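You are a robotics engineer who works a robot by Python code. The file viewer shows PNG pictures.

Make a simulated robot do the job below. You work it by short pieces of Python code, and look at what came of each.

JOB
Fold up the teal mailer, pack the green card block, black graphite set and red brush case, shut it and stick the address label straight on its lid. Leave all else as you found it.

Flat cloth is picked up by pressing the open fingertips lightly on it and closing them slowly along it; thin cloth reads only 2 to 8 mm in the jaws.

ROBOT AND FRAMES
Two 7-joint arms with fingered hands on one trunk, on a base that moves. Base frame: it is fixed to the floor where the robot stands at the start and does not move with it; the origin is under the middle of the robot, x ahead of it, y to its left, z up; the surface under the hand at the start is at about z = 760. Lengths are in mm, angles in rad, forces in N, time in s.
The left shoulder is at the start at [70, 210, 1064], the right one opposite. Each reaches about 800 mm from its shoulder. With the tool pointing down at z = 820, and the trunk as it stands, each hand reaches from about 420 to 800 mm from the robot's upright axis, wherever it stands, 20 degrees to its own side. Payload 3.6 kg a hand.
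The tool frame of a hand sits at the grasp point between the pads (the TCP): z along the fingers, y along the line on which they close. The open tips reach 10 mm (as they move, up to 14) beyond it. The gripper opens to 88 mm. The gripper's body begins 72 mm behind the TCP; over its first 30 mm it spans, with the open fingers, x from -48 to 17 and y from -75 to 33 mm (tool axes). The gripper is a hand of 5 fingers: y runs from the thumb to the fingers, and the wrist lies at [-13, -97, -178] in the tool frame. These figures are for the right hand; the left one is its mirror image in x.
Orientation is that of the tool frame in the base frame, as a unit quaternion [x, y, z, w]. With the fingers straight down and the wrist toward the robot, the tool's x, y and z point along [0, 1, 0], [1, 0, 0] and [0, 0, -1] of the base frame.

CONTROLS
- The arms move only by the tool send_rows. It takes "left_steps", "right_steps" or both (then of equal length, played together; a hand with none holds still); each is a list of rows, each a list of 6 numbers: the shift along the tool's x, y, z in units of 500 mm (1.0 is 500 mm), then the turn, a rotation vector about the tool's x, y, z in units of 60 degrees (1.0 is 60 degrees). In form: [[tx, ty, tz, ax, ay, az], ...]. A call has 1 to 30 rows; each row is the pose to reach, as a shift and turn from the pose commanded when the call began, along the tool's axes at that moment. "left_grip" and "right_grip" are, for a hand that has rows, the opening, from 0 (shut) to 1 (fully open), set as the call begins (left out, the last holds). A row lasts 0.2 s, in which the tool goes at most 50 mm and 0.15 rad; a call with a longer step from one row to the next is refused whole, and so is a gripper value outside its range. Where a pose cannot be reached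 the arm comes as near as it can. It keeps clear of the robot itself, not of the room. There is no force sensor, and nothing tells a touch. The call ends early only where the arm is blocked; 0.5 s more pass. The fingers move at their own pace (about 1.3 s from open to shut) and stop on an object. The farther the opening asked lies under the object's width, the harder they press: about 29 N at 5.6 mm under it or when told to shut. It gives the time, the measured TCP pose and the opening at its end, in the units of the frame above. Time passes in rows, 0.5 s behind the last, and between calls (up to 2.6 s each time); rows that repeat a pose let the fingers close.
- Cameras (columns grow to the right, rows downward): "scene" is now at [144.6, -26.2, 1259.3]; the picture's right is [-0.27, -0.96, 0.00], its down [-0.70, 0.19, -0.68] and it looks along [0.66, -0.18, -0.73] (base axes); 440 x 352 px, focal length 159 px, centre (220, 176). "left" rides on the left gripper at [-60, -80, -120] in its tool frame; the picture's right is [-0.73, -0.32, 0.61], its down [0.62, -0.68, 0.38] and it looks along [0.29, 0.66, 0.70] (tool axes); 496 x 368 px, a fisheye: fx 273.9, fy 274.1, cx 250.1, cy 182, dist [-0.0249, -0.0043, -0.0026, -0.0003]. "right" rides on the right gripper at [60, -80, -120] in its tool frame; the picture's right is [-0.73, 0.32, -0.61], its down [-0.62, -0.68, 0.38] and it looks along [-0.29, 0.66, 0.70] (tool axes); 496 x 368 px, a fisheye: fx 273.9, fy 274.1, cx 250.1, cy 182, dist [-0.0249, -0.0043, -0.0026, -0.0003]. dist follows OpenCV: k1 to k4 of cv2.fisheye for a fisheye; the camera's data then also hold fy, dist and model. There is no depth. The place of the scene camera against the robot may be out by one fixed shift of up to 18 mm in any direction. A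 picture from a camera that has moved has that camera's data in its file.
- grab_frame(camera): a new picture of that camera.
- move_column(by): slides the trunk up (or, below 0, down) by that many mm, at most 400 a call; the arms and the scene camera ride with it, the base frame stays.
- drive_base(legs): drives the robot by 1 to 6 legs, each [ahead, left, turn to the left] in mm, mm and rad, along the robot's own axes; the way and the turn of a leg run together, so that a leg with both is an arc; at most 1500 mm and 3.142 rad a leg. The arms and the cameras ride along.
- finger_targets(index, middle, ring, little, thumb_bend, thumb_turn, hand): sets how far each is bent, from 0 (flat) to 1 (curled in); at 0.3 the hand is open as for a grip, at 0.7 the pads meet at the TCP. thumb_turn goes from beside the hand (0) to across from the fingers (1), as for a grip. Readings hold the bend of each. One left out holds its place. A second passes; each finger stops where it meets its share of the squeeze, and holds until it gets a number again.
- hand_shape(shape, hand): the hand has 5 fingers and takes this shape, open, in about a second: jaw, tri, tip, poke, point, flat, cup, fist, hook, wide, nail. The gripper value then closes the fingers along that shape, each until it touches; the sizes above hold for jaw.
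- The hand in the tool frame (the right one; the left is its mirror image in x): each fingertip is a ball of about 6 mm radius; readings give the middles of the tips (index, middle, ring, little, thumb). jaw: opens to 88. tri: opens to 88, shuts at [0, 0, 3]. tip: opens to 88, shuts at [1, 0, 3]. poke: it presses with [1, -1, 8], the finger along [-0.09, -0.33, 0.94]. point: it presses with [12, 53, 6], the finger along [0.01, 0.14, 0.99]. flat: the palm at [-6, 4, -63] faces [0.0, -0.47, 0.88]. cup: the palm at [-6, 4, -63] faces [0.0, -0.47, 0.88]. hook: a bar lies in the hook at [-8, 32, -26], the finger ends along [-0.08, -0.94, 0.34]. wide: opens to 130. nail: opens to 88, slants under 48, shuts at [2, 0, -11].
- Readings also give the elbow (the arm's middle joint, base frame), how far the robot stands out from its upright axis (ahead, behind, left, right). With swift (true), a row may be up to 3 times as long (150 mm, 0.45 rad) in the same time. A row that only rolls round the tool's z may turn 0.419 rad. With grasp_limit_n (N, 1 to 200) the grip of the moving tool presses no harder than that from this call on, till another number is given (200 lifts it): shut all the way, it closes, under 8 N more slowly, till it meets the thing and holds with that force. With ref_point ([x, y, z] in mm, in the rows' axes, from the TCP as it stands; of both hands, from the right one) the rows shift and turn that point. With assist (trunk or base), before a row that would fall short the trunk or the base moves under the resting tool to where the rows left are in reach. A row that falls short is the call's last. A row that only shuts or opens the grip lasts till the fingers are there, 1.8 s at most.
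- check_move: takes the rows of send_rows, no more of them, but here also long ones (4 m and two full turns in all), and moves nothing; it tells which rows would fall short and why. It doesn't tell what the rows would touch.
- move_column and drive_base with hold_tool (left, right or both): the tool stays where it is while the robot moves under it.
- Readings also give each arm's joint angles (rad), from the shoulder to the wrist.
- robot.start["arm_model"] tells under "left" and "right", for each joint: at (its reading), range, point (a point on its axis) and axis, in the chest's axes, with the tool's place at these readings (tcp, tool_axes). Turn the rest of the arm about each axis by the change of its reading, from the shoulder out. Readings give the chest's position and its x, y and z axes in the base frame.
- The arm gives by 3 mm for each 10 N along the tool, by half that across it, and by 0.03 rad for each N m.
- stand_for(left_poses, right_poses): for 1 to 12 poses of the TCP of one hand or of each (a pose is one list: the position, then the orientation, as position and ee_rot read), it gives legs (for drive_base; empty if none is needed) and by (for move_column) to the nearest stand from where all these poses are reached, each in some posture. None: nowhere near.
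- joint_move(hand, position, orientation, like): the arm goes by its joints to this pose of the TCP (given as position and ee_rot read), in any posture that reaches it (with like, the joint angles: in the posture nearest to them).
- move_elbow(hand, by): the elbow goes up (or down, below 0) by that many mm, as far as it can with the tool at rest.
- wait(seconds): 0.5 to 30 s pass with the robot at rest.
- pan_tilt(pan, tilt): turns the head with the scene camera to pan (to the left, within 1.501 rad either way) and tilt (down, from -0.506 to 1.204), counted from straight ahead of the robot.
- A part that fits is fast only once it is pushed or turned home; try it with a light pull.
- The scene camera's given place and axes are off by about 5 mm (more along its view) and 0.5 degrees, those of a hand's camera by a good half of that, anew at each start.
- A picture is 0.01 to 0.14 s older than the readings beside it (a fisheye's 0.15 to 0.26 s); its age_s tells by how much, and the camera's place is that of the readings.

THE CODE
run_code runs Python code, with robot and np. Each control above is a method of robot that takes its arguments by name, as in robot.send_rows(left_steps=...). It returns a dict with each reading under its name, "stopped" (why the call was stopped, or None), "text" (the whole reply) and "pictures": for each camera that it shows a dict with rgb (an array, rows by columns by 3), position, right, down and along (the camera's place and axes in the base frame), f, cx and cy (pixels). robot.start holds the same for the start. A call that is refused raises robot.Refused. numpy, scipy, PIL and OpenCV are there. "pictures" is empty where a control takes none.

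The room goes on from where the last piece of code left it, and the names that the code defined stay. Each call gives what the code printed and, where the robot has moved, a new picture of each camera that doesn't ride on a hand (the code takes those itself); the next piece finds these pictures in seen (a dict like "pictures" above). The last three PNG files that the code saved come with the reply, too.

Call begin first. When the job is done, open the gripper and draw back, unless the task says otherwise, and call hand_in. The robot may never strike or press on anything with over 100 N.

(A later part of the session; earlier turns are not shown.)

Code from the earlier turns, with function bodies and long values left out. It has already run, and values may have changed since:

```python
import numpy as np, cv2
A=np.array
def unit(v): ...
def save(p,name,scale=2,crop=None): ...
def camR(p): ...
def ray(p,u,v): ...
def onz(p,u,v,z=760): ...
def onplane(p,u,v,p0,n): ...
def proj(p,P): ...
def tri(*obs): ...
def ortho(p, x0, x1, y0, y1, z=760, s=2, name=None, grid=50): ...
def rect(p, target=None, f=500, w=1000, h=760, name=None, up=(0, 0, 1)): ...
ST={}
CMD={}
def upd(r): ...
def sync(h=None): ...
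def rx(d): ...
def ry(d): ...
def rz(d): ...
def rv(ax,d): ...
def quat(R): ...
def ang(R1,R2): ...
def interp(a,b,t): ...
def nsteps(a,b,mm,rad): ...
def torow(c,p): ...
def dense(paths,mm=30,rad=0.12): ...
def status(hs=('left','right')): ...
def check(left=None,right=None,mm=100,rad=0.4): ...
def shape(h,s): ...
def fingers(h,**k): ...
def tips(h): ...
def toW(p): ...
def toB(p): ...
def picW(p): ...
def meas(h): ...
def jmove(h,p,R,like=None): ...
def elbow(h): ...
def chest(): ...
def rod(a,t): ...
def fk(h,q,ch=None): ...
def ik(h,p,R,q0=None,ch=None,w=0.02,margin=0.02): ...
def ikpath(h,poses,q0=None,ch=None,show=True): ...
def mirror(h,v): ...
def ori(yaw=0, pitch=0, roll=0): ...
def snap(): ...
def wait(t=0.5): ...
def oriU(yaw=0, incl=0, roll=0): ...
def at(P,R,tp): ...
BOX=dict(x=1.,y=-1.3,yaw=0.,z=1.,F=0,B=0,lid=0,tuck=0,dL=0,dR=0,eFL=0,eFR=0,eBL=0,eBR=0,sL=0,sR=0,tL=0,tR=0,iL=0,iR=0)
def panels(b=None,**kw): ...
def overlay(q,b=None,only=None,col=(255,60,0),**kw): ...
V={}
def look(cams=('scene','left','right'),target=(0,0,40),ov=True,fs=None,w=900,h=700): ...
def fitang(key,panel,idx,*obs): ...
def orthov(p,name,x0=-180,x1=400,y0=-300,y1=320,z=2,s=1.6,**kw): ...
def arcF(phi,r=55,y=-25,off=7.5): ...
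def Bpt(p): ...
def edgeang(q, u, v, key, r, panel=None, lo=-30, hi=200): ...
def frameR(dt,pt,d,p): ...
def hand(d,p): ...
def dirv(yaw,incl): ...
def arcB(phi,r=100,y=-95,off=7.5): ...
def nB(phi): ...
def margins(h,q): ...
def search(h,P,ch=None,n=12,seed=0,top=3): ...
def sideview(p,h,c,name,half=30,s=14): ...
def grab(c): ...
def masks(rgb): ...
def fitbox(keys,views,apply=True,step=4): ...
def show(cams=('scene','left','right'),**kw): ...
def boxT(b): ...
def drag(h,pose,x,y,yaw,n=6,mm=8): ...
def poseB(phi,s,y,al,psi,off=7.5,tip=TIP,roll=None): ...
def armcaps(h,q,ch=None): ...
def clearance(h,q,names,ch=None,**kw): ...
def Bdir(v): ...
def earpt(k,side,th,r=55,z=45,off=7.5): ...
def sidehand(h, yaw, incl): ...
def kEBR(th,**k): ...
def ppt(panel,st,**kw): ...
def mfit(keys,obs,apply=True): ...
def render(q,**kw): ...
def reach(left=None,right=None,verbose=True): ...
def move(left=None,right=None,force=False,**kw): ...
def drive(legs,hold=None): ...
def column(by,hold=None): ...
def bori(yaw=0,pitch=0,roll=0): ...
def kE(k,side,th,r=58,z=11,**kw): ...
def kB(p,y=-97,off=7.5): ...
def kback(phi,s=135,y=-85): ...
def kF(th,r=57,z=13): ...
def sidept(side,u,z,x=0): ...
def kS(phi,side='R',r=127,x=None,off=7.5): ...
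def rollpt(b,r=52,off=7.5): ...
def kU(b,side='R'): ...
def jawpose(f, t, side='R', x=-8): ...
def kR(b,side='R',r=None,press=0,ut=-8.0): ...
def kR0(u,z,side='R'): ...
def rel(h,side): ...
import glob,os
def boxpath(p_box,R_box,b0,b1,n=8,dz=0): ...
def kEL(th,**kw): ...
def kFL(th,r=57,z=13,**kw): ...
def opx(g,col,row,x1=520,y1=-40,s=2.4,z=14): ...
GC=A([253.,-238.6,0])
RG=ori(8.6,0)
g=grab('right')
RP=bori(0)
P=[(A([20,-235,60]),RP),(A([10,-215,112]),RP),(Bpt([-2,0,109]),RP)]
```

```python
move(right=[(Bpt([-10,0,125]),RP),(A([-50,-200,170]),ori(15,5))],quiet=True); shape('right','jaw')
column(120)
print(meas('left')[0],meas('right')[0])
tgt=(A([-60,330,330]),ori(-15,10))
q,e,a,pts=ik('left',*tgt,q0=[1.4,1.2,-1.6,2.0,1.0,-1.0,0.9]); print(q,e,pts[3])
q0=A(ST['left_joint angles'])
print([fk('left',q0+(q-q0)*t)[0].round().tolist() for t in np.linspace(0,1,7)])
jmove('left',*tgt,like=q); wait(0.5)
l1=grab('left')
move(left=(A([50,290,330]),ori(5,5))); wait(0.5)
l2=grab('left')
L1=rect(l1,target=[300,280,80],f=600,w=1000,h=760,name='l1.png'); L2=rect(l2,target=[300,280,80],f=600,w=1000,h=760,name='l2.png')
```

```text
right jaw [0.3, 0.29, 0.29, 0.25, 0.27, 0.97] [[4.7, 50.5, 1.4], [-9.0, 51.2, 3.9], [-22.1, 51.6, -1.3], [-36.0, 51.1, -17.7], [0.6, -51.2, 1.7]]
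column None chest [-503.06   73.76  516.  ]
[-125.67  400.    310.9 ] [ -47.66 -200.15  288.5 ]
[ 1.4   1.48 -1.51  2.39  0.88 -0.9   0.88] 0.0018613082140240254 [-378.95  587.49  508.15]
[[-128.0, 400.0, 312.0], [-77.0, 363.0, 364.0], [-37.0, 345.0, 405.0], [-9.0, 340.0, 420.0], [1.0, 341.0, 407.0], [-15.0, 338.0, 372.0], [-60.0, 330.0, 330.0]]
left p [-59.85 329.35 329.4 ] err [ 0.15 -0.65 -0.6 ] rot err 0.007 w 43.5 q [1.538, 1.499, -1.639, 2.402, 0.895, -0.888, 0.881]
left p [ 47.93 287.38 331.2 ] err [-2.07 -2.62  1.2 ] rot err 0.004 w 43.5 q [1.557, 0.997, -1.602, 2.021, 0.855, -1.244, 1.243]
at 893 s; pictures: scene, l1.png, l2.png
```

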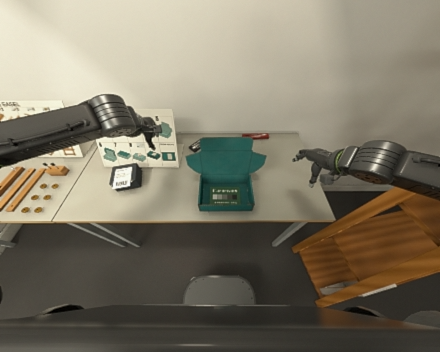

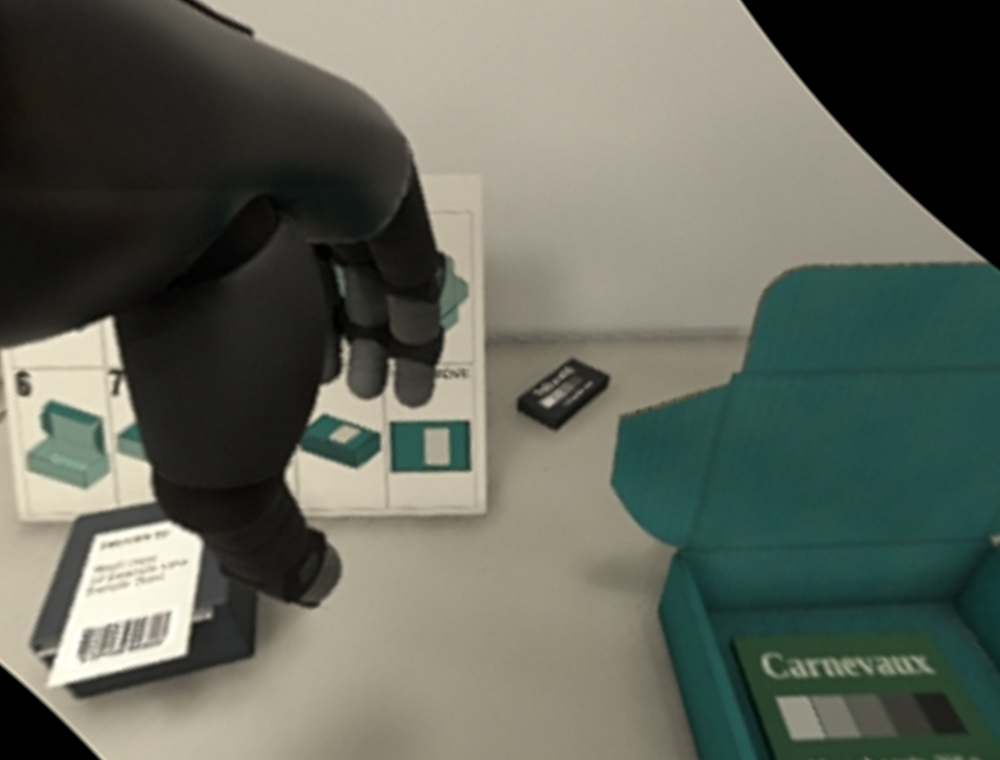

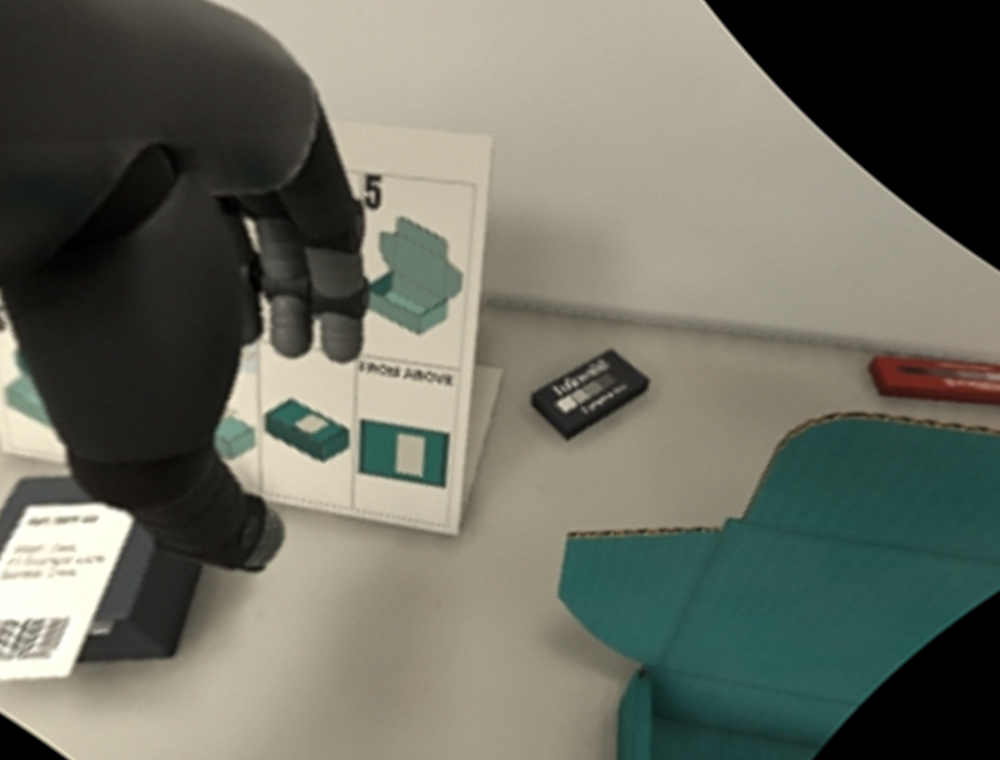

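```python
for n,a,b in [('board top-right',(481,175),(492,137)),('board bot-right',(486,513),(458,533)),('set far',(574,359),(611,349)),('set right',(608,376),(648,380)),('set left',(517,403),(531,397)),('set near bot',(555,430),(567,438)),('wall base',(700,338),(700,325))]:
    print(n,*tri((L1,*a),(L2,*b)))
print('board foot back',onz(L2,502,370,2))
ortho(l2,260,500,100,340,z=14,s=3.5,name='o1.png'); ortho(l1,260,500,100,340,z=14,s=3.5,name='o2.png')
```

```text
board top-right [344.71 293.95 265.32] [0.9, 0.9]
board bot-right [197.39 296.43   3.85] [0.6, 0.6]
set far [414.94 186.88  22.05] [0.2, 0.2]
set right [382.62 150.16  18.74] [1.3, 1.3]
set left [346.5  258.67  11.6 ] [0.7, 0.7]
set near bot [311.25 219.56   1.57] [0.7, 0.7]
wall base [238.5  136.78 188.93] [24.1, 24.1]
board foot back [385.44 293.44   2.  ]
at 893 s; pictures: o1.png, o2.png
```

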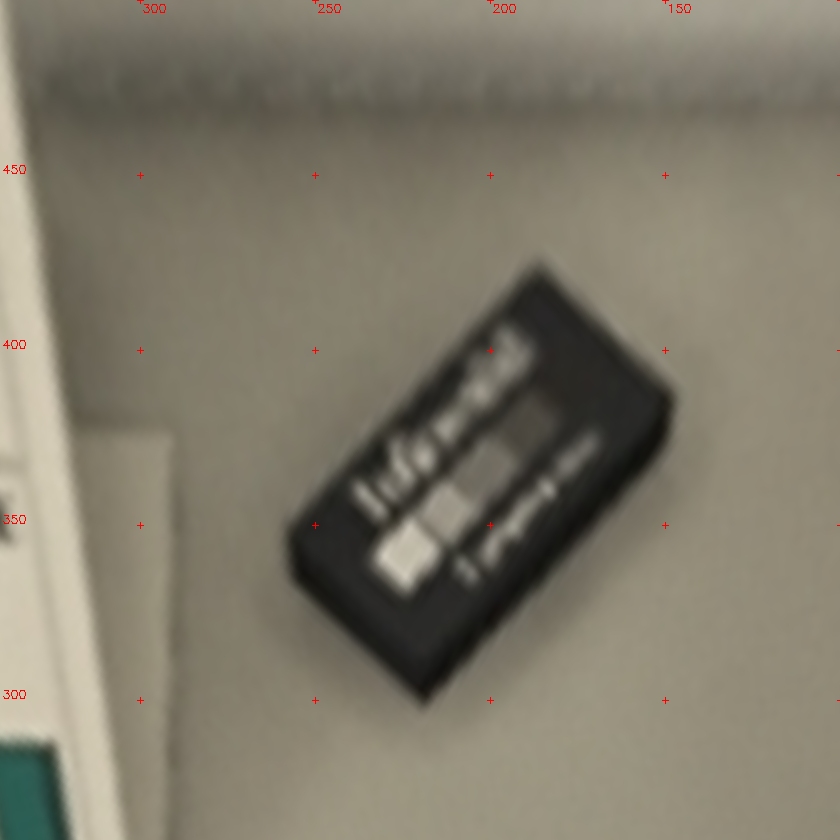

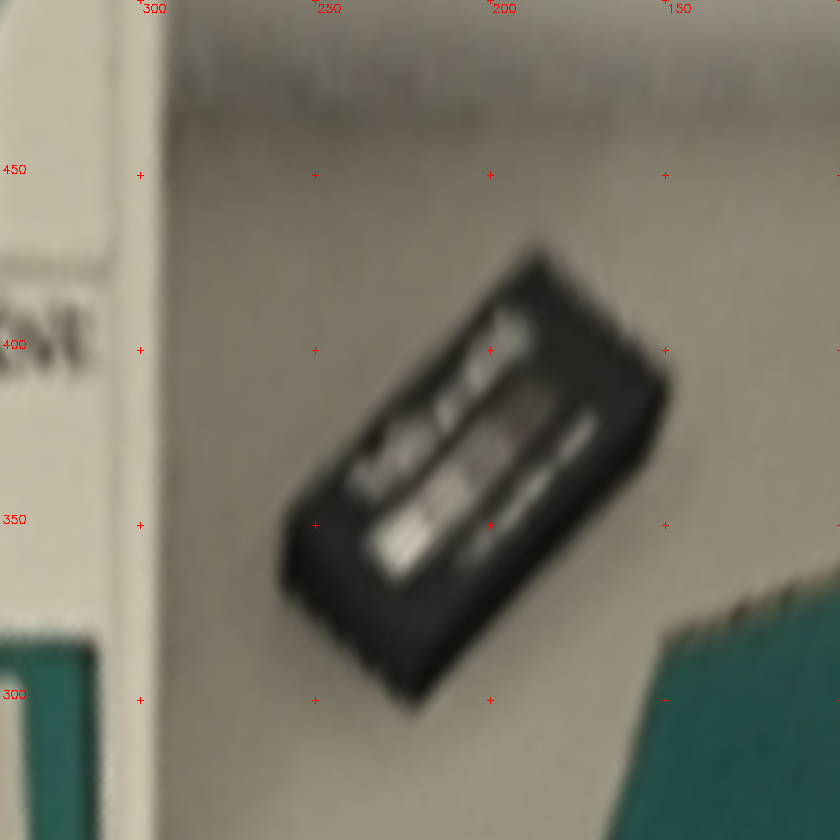

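```python
BRD=A([[197,296,4],[345,294,265],[345,720,265],[197,720,4]],float)
def polypts(pl,n=14):
    c=pl.mean(0); return A([c+u*(pl[i]+(pl[(i+1)%len(pl)]-pl[i])*t-c) for i in range(len(pl)) for t in np.linspace(0,1,n) for u in (1,0.8,0.5,0.2)])
def clr(h,q,S,ch=None):
    best=(1e9,None)
    for j,(a,b,r) in enumerate(armcaps(h,q,ch)):
        v=b-a; t=np.clip((S-a)@v/max(v@v,1e-9),0,1); d=np.linalg.norm(S-a-t[:,None]*v,axis=1).min()-r
        if d<best[0]: best=(round(float(d)),j)
    return best
SB=polypts(BRD); Pn=panels()[0]; SL=np.vstack([polypts(Pn[k]) for k in('lid','tuck','dL','dR')])
SC=A([365,203,0.])
for h,ch in [('left',(A([-340,60,480.]),rz(-25))),('left',(A([-340,140,480.]),rz(-35))),('left',(A([-330,20,450.]),rz(-20))),('right',(A([-350,100,480.]),rz(45))),('right',(A([-340,60,440.]),rz(45)))]:
    print('==',h,ch[0])
    out=search(h,[(SC+A([0,0,10]),ori(47,0)),(SC+A([0,0,100]),ori(47,0))],ch=ch,n=8,top=0)
    for m,qs in out[:3]: print('%.2f'%m,qs[0],fk(h,qs[0],ch)[2][3].round(),'lid',clr(h,qs[0],SL,ch),'board',clr(h,qs[0],SB,ch))
```

```text
== left [-340.   60.  480.]
0.25 [ 1.16  0.62 -1.94  0.86 -2.21  1.01 -1.16] [ 93. 264. 366.] lid (48, 0) board (92, 2)
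0.24 [ 1.17  0.62 -1.96  0.86  0.95 -1.01  1.98] [ 94. 264. 368.] lid (48, 0) board (92, 2)
== left [-340.  140.  480.]
0.20 [ 1.18  0.72 -1.99  0.97 -2.17  1.09 -1.01] [125. 294. 376.] lid (74, 0) board (89, 0)
0.19 [ 1.19  0.72 -2.    0.97  0.98 -1.08  2.14] [126. 293. 377.] lid (74, 0) board (90, 0)
== left [-330.   20.  450.]
0.24 [ 1.25  0.66 -1.97  0.99 -2.22  1.05 -1.19] [ 90. 270. 358.] lid (49, 0) board (92, 2)
0.23 [ 1.32  0.63 -2.14  0.99  1.02 -0.99  2.  ] [ 96. 261. 371.] lid (49, 0) board (92, 2)
== right [-350.  100.  480.]
0.12 [ 0.49  0.66 -0.39  0.92 -2.2   0.71  2.88] [ 74. -28. 275.] lid (-42, 0) board (90, 3)
== right [-340.   60.  440.]
0.60 [ 1.25  0.88 -1.96  1.07  1.37 -0.29  0.44] [154. -53. 362.] lid (33, 0) board (90, 3)
0.30 [ 1.25  0.88 -1.96  1.07 -1.77  0.29 -2.7 ] [153. -53. 362.] lid (32, 0) board (90, 3)
0.12 [ 0.89  0.89 -1.28  1.07 -1.99  0.52 -2.89] [134. -76. 312.] lid (-8, 0) board (90, 3)
at 893 s; pictures: none, as the robot has not moved
```

```python
move(left=(A([-60,400,390]),ori(20,10)),quiet=True)
c=chest()[0]; print(c, elbow('right')-c, meas('right')[0]-c)
drive([[-340-c[0],140-c[1],0],[0,0,np.radians(-35)]])
status(); print(elbow('left'),elbow('right'))
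def chk(h='left'):
    q=A(ST[h+'_joint angles']); print('elbow',elbow(h).round(),'lid',clr(h,q,SL),'board',clr(h,q,SB))
chk()
```

```text
[-502.71   71.9   514.1 ] [ 142.32 -507.76   12.5 ] [ 454.5  -271.57 -224.9 ]
drive None chest [-339.97  139.01  517.8 ] heading -34.4
left p [209.49 164.67 389.1 ] err [0. 0. 0.] rot err 0.000 w 43.5 q [1.826, 1.491, -1.707, 2.426, 0.88, -1.41, 1.335]
right p [-117.75 -340.9   287.  ] err [0. 0. 0.] rot err 0.000 w 83.1 q [1.944, 1.407, -2.196, 2.272, 0.887, -0.778, 0.885]
[ 50.22 497.53 529.7 ] [-508.71 -361.33  530.2 ]
elbow [ 50. 498. 530.] lid (177, 2) board (284, 2)
at 900 s; pictures: scene
```

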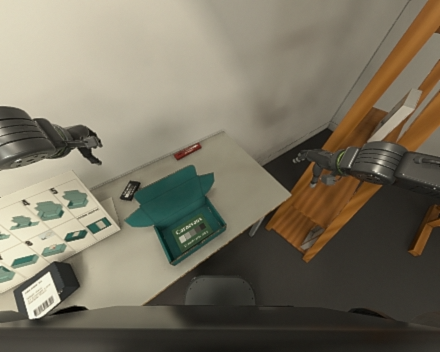

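```python
P=[(A([340,180,300]),ori(-5,10)),(A([362,195,230]),ori(20,5)),(A([365,200,170]),ori(40,2))]
for q in ikpath('left',P): print(clr('left',q,SL),clr('left',q,SB))
move(left=P,lg=0.95,quiet=True); chk()
column(-45); chk(); wait(0.5)
l1=grab('left'); ortho(l1,280,460,110,300,z=16,s=4,name='o1.png'); status(['left'])
```

```text
[340 180 300] e 0.0 a 0.00 q [ 1.59  1.33 -1.78  1.91  0.69 -1.11  1.38] elb [ 82. 459. 513.] wr [215. 204. 458.]
[362 195 230] e 0.0 a 0.00 q [ 1.62  1.1  -2.01  1.65  0.77 -1.23  1.8 ] elb [116. 401. 513.] wr [252. 169. 399.]
[365 200 170] e 0.0 a 0.00 q [ 1.56  0.9  -2.15  1.4   0.96 -1.25  2.09] elb [134. 345. 500.] wr [278. 143. 344.]
(146, 3) (147, 2)
(130, 1) (101, 2)
(123, 0) (85, 2)
elbow [132. 358. 481.] lid (120, 0) board (84, 2)
column None chest [-338.96  138.98  474.5 ]
elbow [128. 360. 436.] lid (102, 0) board (82, 2)
left p [362.86 198.74 124.6 ] err [-0.05 -0.4  -1.5 ] rot err 0.002 w 81.1 q [1.424, 0.949, -1.927, 1.421, 0.862, -1.33, 2.04]
at 905 s; pictures: scene, o1.png
```

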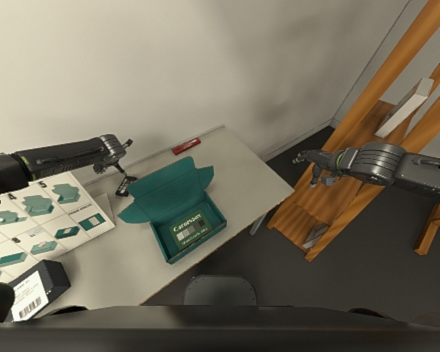

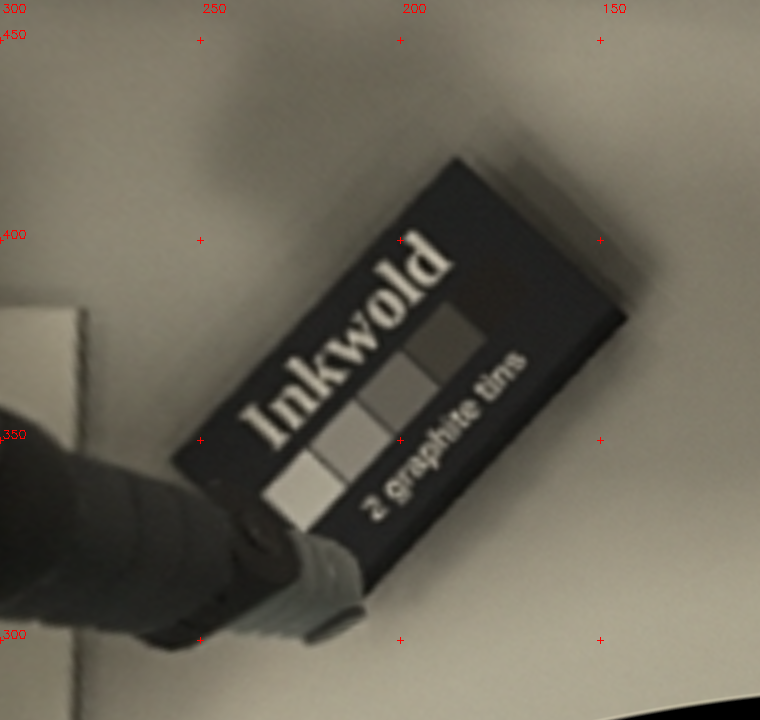

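```python
SC=A([364.5,201,0.]); RS=ori(46.7,0)
move(left=[(SC+A([0,0,100]),ori(44,0)),(SC+A([0,0,45]),RS)],mm=20,quiet=True); chk(); wait(0.5)
l1=grab('left'); ortho(l1,280,460,110,300,z=18,s=4,name='o1.png'); status(['left']); print(tips('left'))
```

```text
elbow [127. 322. 388.] lid (87, 0) board (86, 2)
left p [364.27 200.97  43.5 ] err [-0.23 -0.03 -1.5 ] rot err 0.008 w 81.1 q [1.23, 0.808, -1.885, 1.14, 0.902, -1.203, 2.105]
[[400.51 231.75  40.74]
 [389.59 241.74  39.71]
 [381.3  251.46  43.18]
 [370.04 259.68  58.07]
 [331.28 166.64  41.27]]
at 907 s; pictures: scene, o1.png
```

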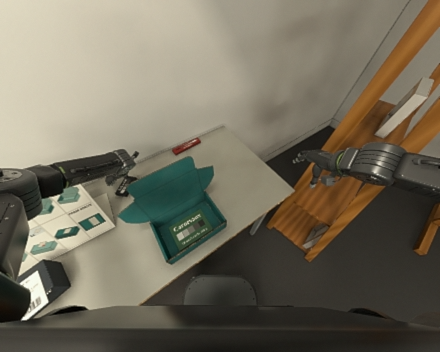

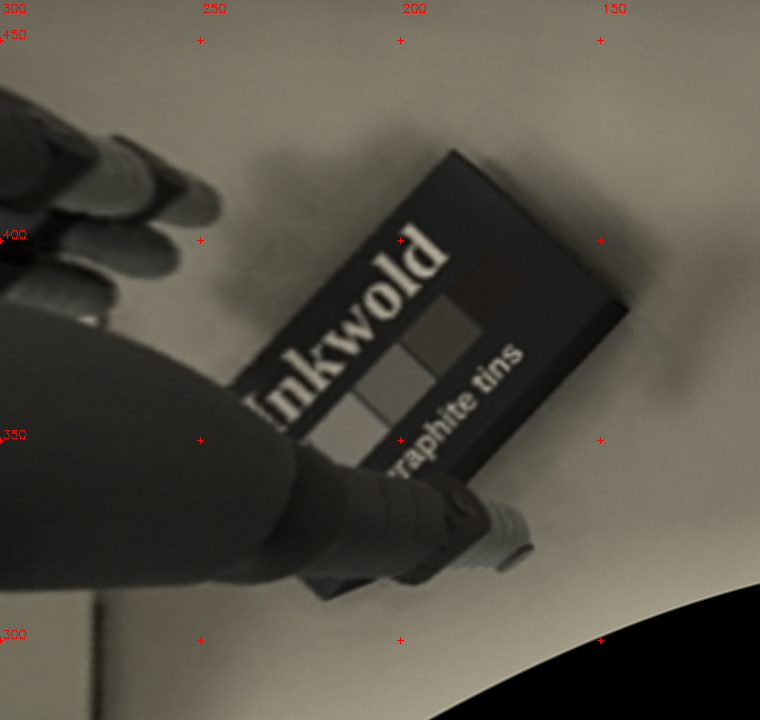

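```python
SC=A([365.5,201.5,0.])
move(left=(SC+A([0,0,13]),RS),mm=10); chk(); wait(0.5)
l1=grab('left'); rect(l1,target=SC+A([0,0,10]),f=500,w=800,h=600,name='l1.png')
move(left=CMD['left'],lg=0.3,grasp_limit_n=20); wait(0.6)
print(ST['left_grip_width'],ST['left_fingertips'])
if ST['left_grip_width']>45:
    move(left=(SC+A([0,0,50]),RS),mm=8); wait(0.5)
l2=grab('left'); rect(l2,target=SC+A([0,0,47]),f=500,w=800,h=600,name='l2.png'); print(ST['left_grip_width'])
```

```text
left p [364.71 200.51  11.2 ] err [-0.79 -0.99 -1.8 ] rot err 0.008 w 81.1 q [1.154, 0.737, -1.873, 1.004, 0.899, -1.131, 2.094]
elbow [121. 304. 370.] lid (77, 0) board (87, 0)
left p [365.01 200.47  10.9 ] err [-0.49 -1.03 -2.1 ] rot err 0.008 w 45.5 q [1.154, 0.737, -1.873, 1.002, 0.899, -1.131, 2.094]
44.6 [[-4.7, 31.3, 2.6], [10.2, 31.3, 2.9], [22.6, 30.3, -0.3], [36.2, 28.1, -10.1], [-0.9, -31.7, 3.0]]
44.6
at 911 s; pictures: scene, l1.png, l2.png
```

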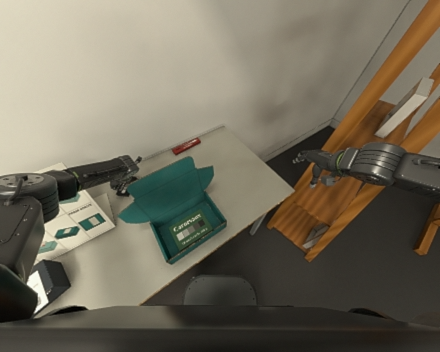

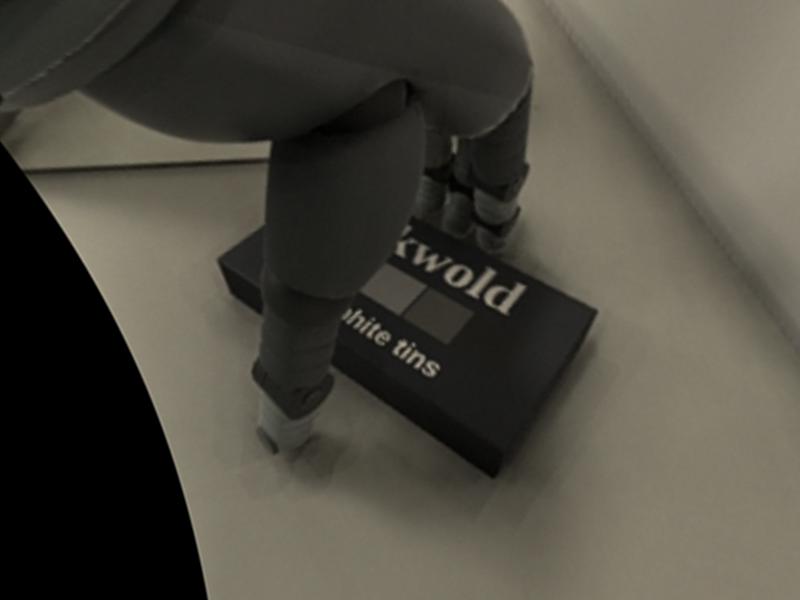

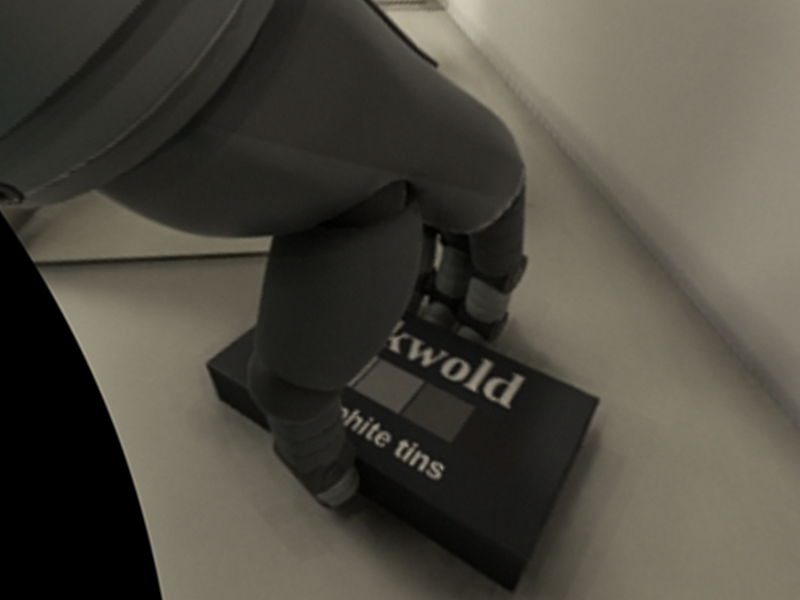

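```python
move(left=(SC+A([0,0,50]),RS),mm=8); wait(0.5)
l2=grab('left'); rect(l2,target=SC+A([0,0,47]),f=500,w=800,h=600,name='l2.png'); print(ST['left_grip_width'])
assert ST['left_grip_width']>40
move(left=[(SC+A([-3,-5,110]),ori(42,0))],mm=20,quiet=True); chk()
column(70); chk()
move(left=[(A([355,185,250]),ori(15,3)),(A([330,180,345]),ori(-15,5))],mm=20,rad=0.08); chk()
```

```text
left p [365.87 203.18  48.  ] err [ 0.37  1.68 -2.  ] rot err 0.007 w 44.6 q [1.25, 0.812, -1.904, 1.145, 0.916, -1.206, 2.108]
44.6
elbow [131. 349. 426.] lid (102, 0) board (81, 2)
column None chest [-339.28  139.62  544.4 ]
elbow [129. 353. 495.] lid (131, 0) board (87, 2)
left p [330.87 179.81 346.3 ] err [ 0.87 -0.19  1.3 ] rot err 0.001 w 44.3 q [1.696, 1.375, -1.812, 1.908, 0.913, -1.026, 1.093]
elbow [ 71. 472. 550.] lid (182, 3) board (186, 2)
at 919 s; pictures: scene, l2.png
```

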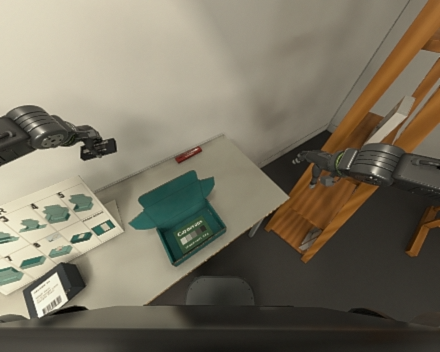

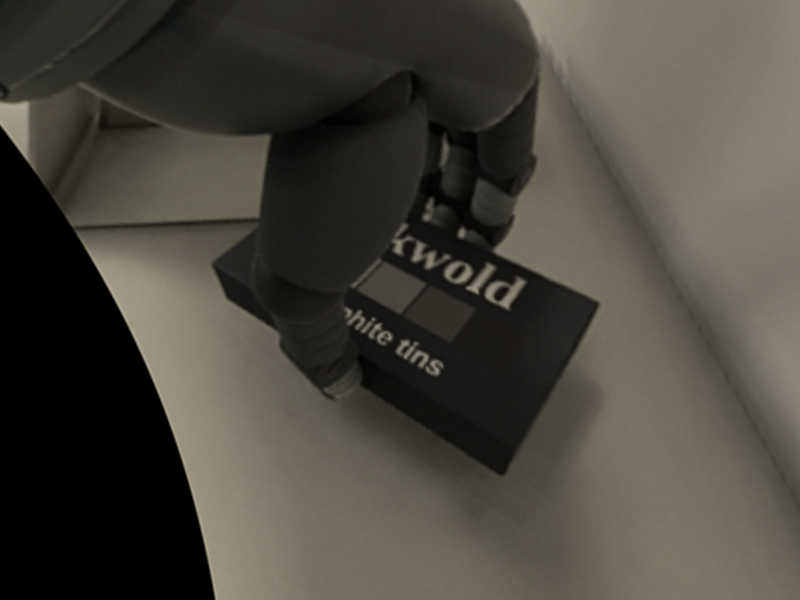

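```python
def heading(): R=chest()[1]; return np.degrees(np.arctan2(R[1,0],R[0,0]))
def goto(x,y,hd,turn_first=False):
    c=chest()[0]; h0=heading(); d=A([x-c[0],y-c[1],0])
    if turn_first: v=rz(hd).T@d; legs=[[0,0,np.radians(hd-h0)],[v[0],v[1],0]]
    else: v=rz(h0).T@d; legs=[[v[0],v[1],0],[0,0,np.radians(hd-h0)]]
    legs=[[float(a) for a in l] for l in legs if abs(l[0])+abs(l[1])>3 or abs(l[2])>0.01]
    drive(legs)
goto(-520,45,0)
status()
move(left=(A([-10,300,300]),ori(0,0)),mm=25,quiet=True)
column(-130)
RP=bori(0,0)
P=[(Bpt([-26,150,135]),RP),(Bpt([-26,0,115]),RP)]
print(reach(left=P+[(Bpt([-26,0,20]),RP)]))
move(left=P,mm=20); wait(0.5)
look(target=Bpt([0,0,50]),fs=dict(left=420,right=620))
fitbox(['x','y','yaw'],[V['left'],V['scene']],apply=False)
```

```text
drive None chest [-522.16   47.16  546.3 ] heading -0.7
left p [ 13.43 452.52 345.7 ] err [0. 0. 0.] rot err 0.000 w 43.6 q [1.696, 1.375, -1.812, 1.908, 0.913, -1.028, 1.093]
right p [ -70.37 -228.89  313.  ] err [0. 0. 0.] rot err 0.000 w 83.1 q [1.904, 1.408, -2.168, 2.271, 0.871, -0.777, 0.892]
column None chest [-522.16   47.87  416.3 ]
True
left p [ -9.99  43.   119.7 ] err [-0.59 -0.39  1.7 ] rot err 0.006 w 43.5 q [1.58, 0.325, -1.963, 1.817, 0.789, -1.234, 1.765]
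{'x': 13.6, 'y': 39.0, 'yaw': 0.4} 11082
at 931 s; pictures: scene, scene.png, left.png, right.png
```

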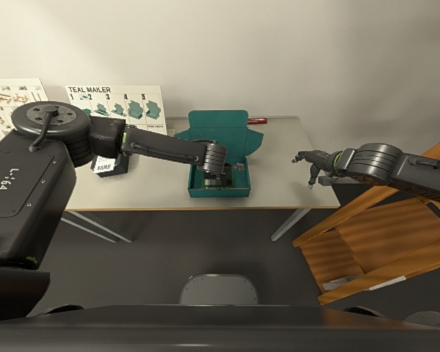

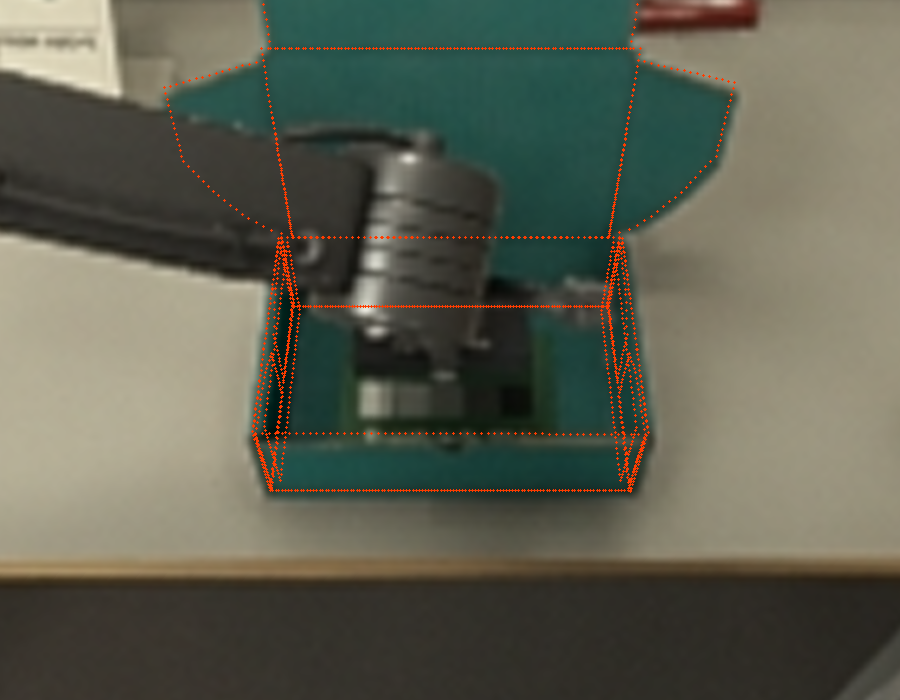

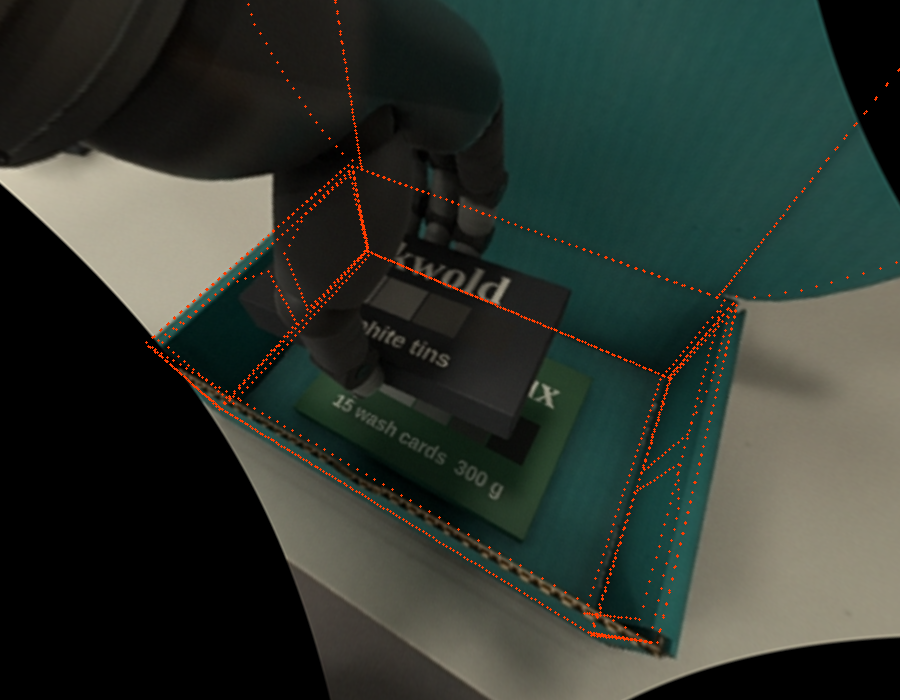

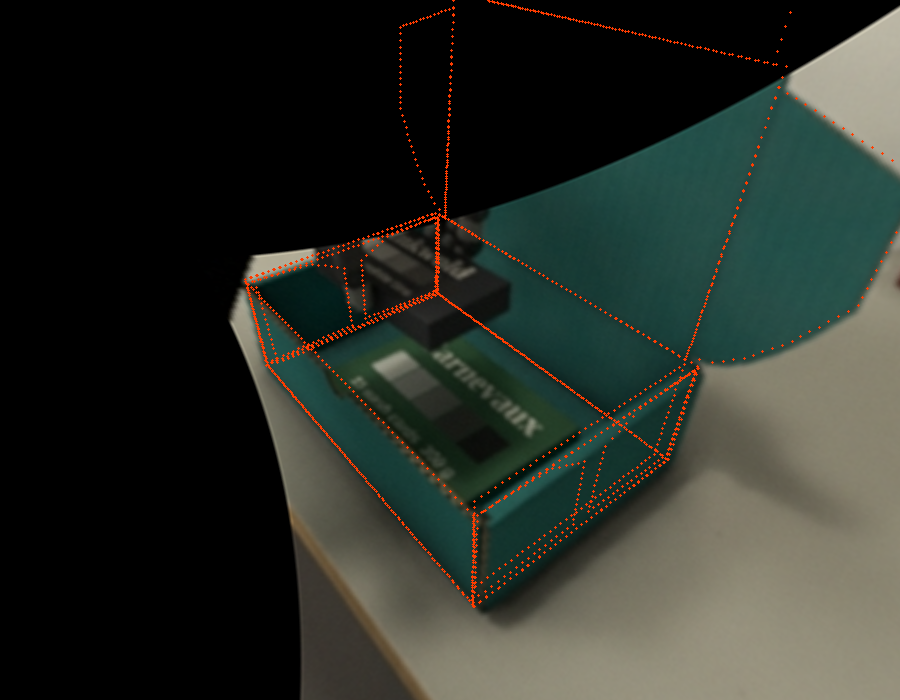

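```python
BOX.update(x=15.3,y=41,yaw=0); RP=bori(0,0)
move(left=(Bpt([-23,0,45]),RP),mm=15)
move(left=(Bpt([-23,0,20]),RP),mm=5)
look(cams=('left','right'),target=Bpt([-30,0,50]),fs=dict(left=420,right=700),ov=False); os.rename('left.png','l0.png'); os.rename('right.png','r0.png')
move(left=CMD['left'],lg=0.68); wait(0.6)
move(left=[(Bpt([-23,0,45]),RP)],mm=8,quiet=True)
move(left=[(Bpt([-20,0,115]),RP)],mm=20); wait(0.5)
look(cams=('left',),target=Bpt([0,0,20]),fs=dict(left=420,right=700),ov=False)
```

```text
left p [-8.24 40.95 50.1 ] err [-0.54 -0.05  2.1 ] rot err 0.009 w 43.5 q [1.447, 0.274, -2.026, 1.693, 0.66, -1.159, 1.812]
left p [-8.3  41.27 25.9 ] err [-0.6   0.27  2.9 ] rot err 0.009 w 43.5 q [1.395, 0.251, -2.049, 1.634, 0.613, -1.126, 1.829]
left p [-9.09 42.18 24.1 ] err [-1.39  1.18  1.1 ] rot err 0.009 w 62.7 q [1.391, 0.251, -2.051, 1.632, 0.609, -1.126, 1.831]
left p [ -4.13  43.03 118.5 ] err [0.57 2.03 0.5 ] rot err 0.009 w 60.3 q [1.585, 0.314, -1.965, 1.792, 0.799, -1.222, 1.752]
at 940 s; pictures: scene, l0.png, r0.png, left.png
```

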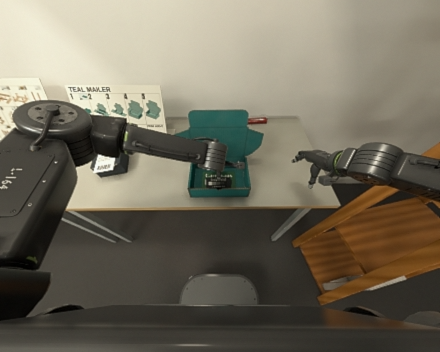

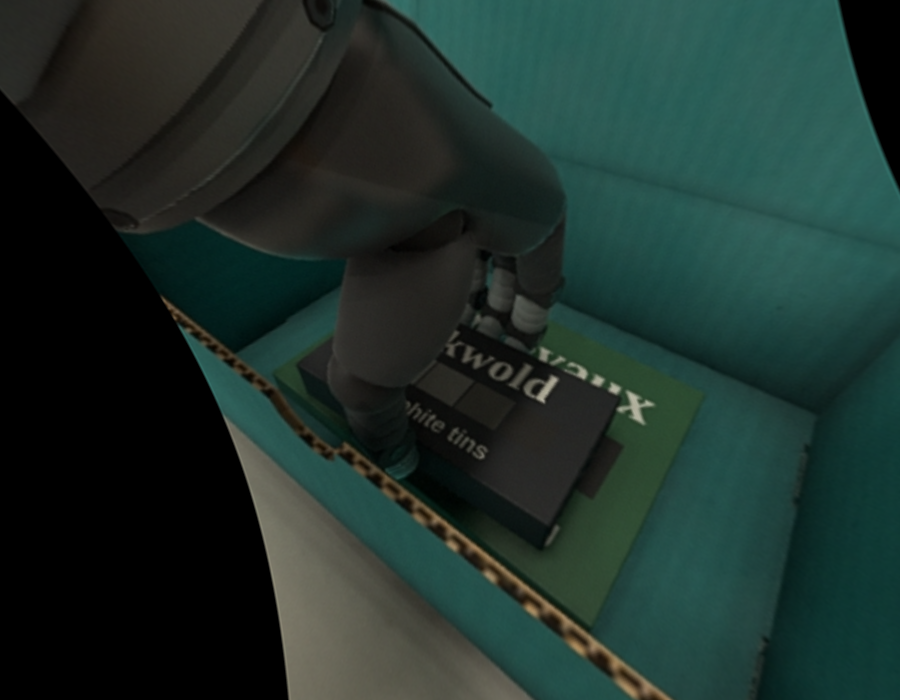

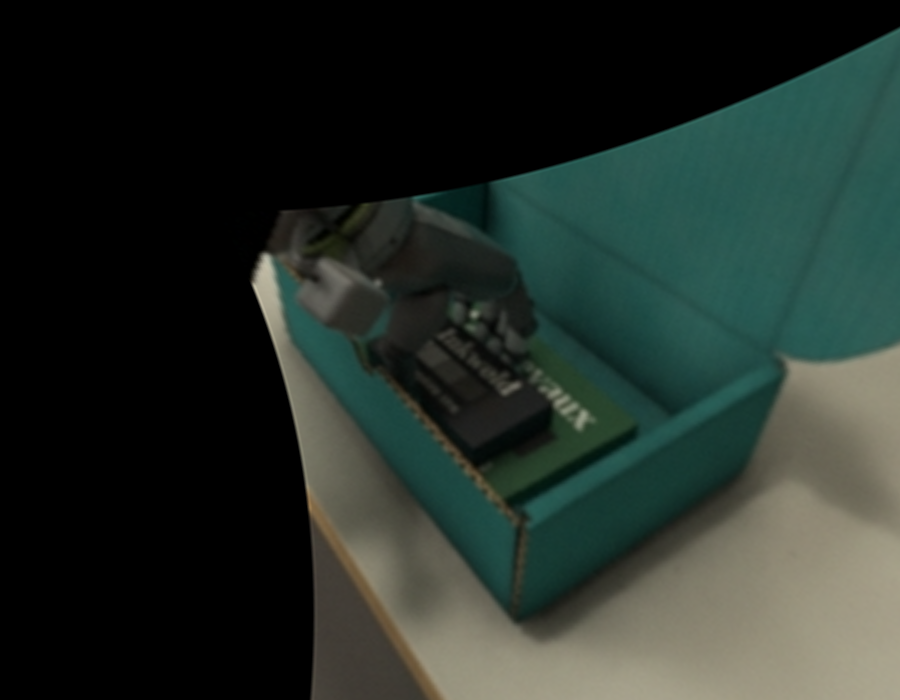

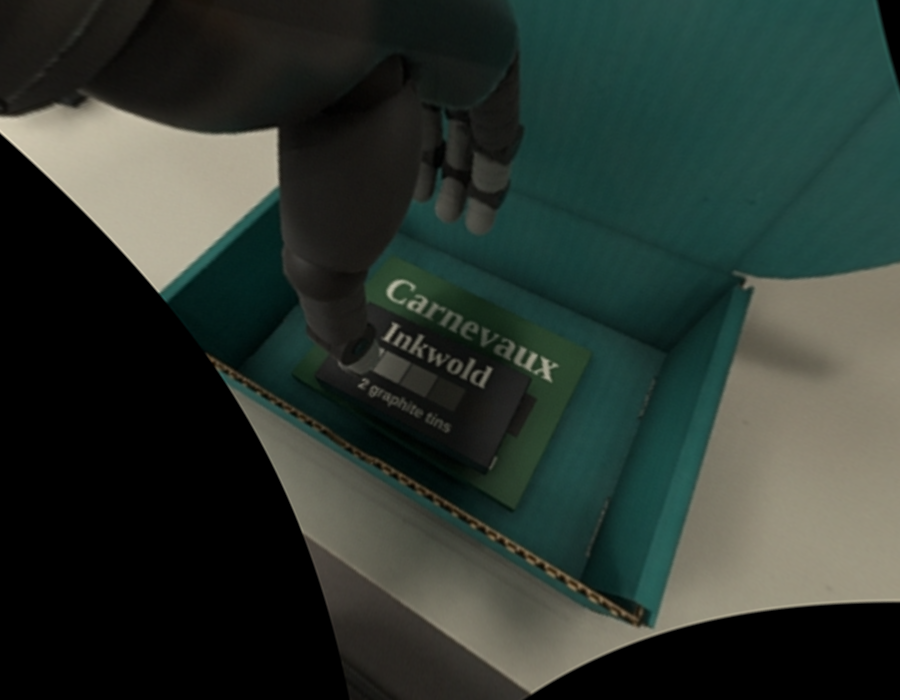

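```python
move(left=[(Bpt([-40,100,140]),RP),(A([-90,330,230]),ori(-35,10))],right=[(A([-60,-250,260]),ori(5,10))],quiet=True)
column(100); status()
print(elbow('left'),elbow('right'))
goto(-350,-45,33,turn_first=True)
status(); print(elbow('left'),elbow('right'))
RC=A([446.3,-159.6,0]); RR=ori(4.6,0)
P=[(A([300,-230,330]),ori(15,10)),(A([400,-200,230]),RR),(RC+A([-15,0,200]),RR)]
for q in ikpath('right',P): print(clr('right',q,SL))
```

```text
column None chest [-523.13   46.68  517.1 ]
left p [-89.39 331.78 329.9 ] err [0. 0. 0.] rot err 0.000 w 60.3 q [2.035, 1.637, -2.124, 2.253, 1.468, -0.696, 0.042]
right p [ -59.89 -250.07  360.1 ] err [0. 0. 0.] rot err 0.000 w 83.1 q [2.023, 1.487, -2.035, 2.325, 0.953, -0.965, 0.944]
[-438.78  563.26  503.8 ] [-409.4  -467.44  528.8 ]
drive None chest [-350.73  -40.25  516.6 ] heading 33.5
left p [-151.07  436.39  330.3 ] err [0. 0. 0.] rot err 0.000 w 60.3 q [2.035, 1.637, -2.122, 2.253, 1.475, -0.696, 0.03]
right p [197.5  -31.27 360.1 ] err [0. 0. 0.] rot err 0.000 w 83.1 q [2.025, 1.489, -2.033, 2.327, 0.955, -0.967, 0.942]
[-569.07  434.    504.1 ] [  31.48 -405.66  529.6 ]
[ 300 -230  330] e 0.0 a 0.00 q [ 1.72  1.81 -1.79  1.99  1.01 -0.83  0.72] elb [ -48. -457.  505.] wr [ 181. -275.  488.]
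[ 400 -200  230] e 0.0 a 0.00 q [ 1.39  1.32 -1.7   1.38  1.1  -0.76  0.84] elb [  65. -365.  495.] wr [ 304. -220.  408.]
[ 431. -160.  200.] e 0.0 a 0.00 q [ 1.27  1.12 -1.6   1.15  1.1  -0.73  0.8 ] elb [  93. -315.  470.] wr [ 336. -180.  378.]
(196, 3)
(213, 3)
(207, 0)
at 948 s; pictures: scene
```

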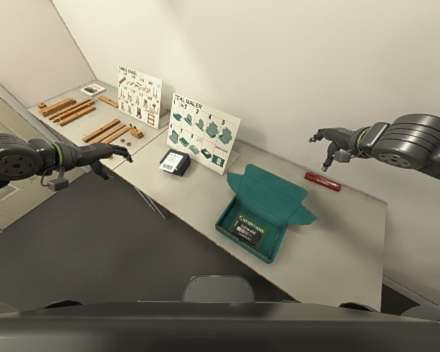

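```python
move(right=[(A([330,-150,330]),ori(20,10)),(A([400,-165,240]),RR)],rg=0.75,quiet=True); chk('right')
column(-125); chk('right'); wait(0.5)
g1=grab('right')
move(right=(A([440,-160,70]),RR),mm=15); chk('right'); wait(0.5)
g2=grab('right')
ortho(g1,380,560,-280,-40,z=17.5,s=3.5,name='o1.png'); ortho(g2,380,560,-280,-40,z=17.5,s=3.5,name='o2.png')
```

```text
elbow [  81. -345.  522.] lid (205, 3) board (398, 3)
column None chest [-349.58  -41.41  393.9 ]
elbow [  81. -346.  398.] lid (163, 0) board (386, 3)
right p [ 437.59 -161.15   71.5 ] err [-2.41 -1.15  1.5 ] rot err 0.002 w 67.6 q [1.536, 1.061, -2.068, 1.096, 1.276, -0.572, 0.862]
elbow [ 106. -298.  377.] lid (149, 0) board (385, 3)
at 955 s; pictures: scene, o1.png, o2.png
```

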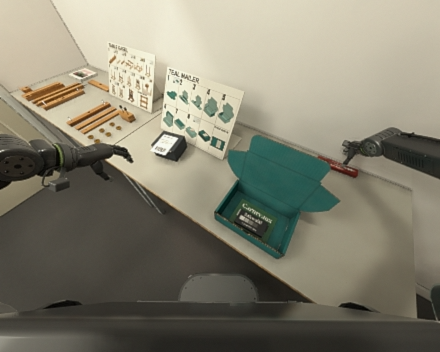

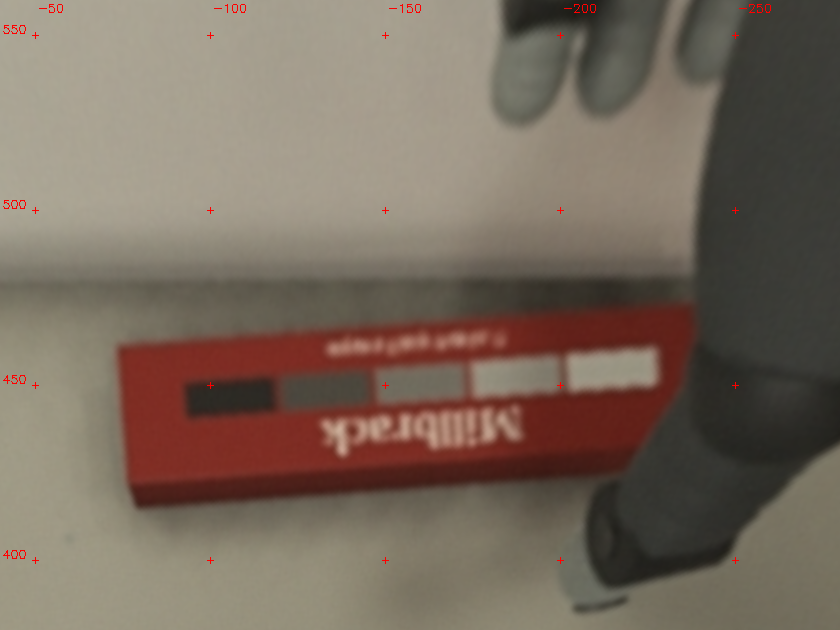

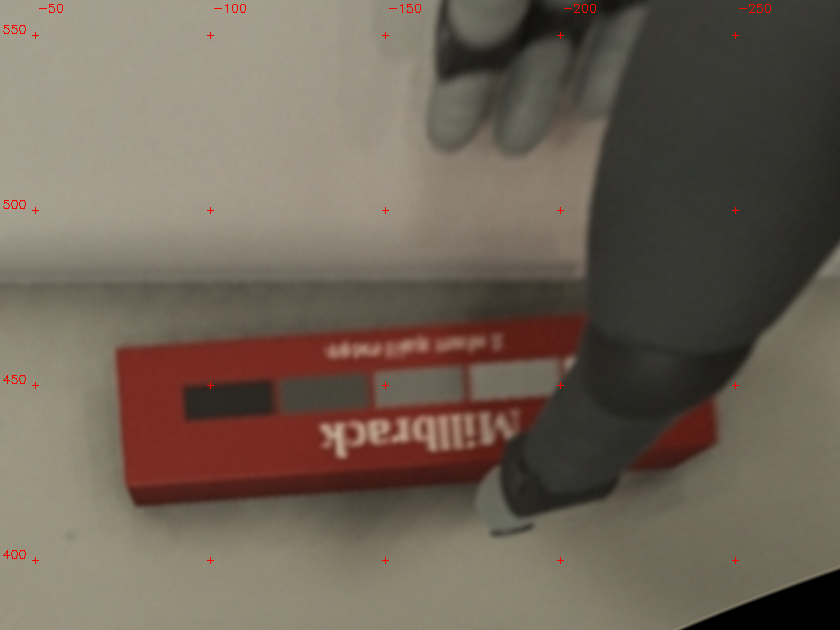

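```python
s=grab('scene'); ortho(s,200,800,-1200,-500,z=-760,s=1.2,name='o1.png')
rect(s,target=[480,-480,-100],f=700,w=900,h=700,name='s1.png')
print(g2['position'],tips('right'))
save(g2,'g2.png',2)
```

```text
[ 354.07 -106.8   190.6 ] [[ 477.33 -152.16   66.99]
 [ 476.58 -166.66   67.77]
 [ 479.8  -179.65   71.37]
 [ 481.14 -193.8    83.57]
 [ 397.65 -163.23   67.71]]
at 955 s; pictures: o1.png, s1.png, g2.png
```

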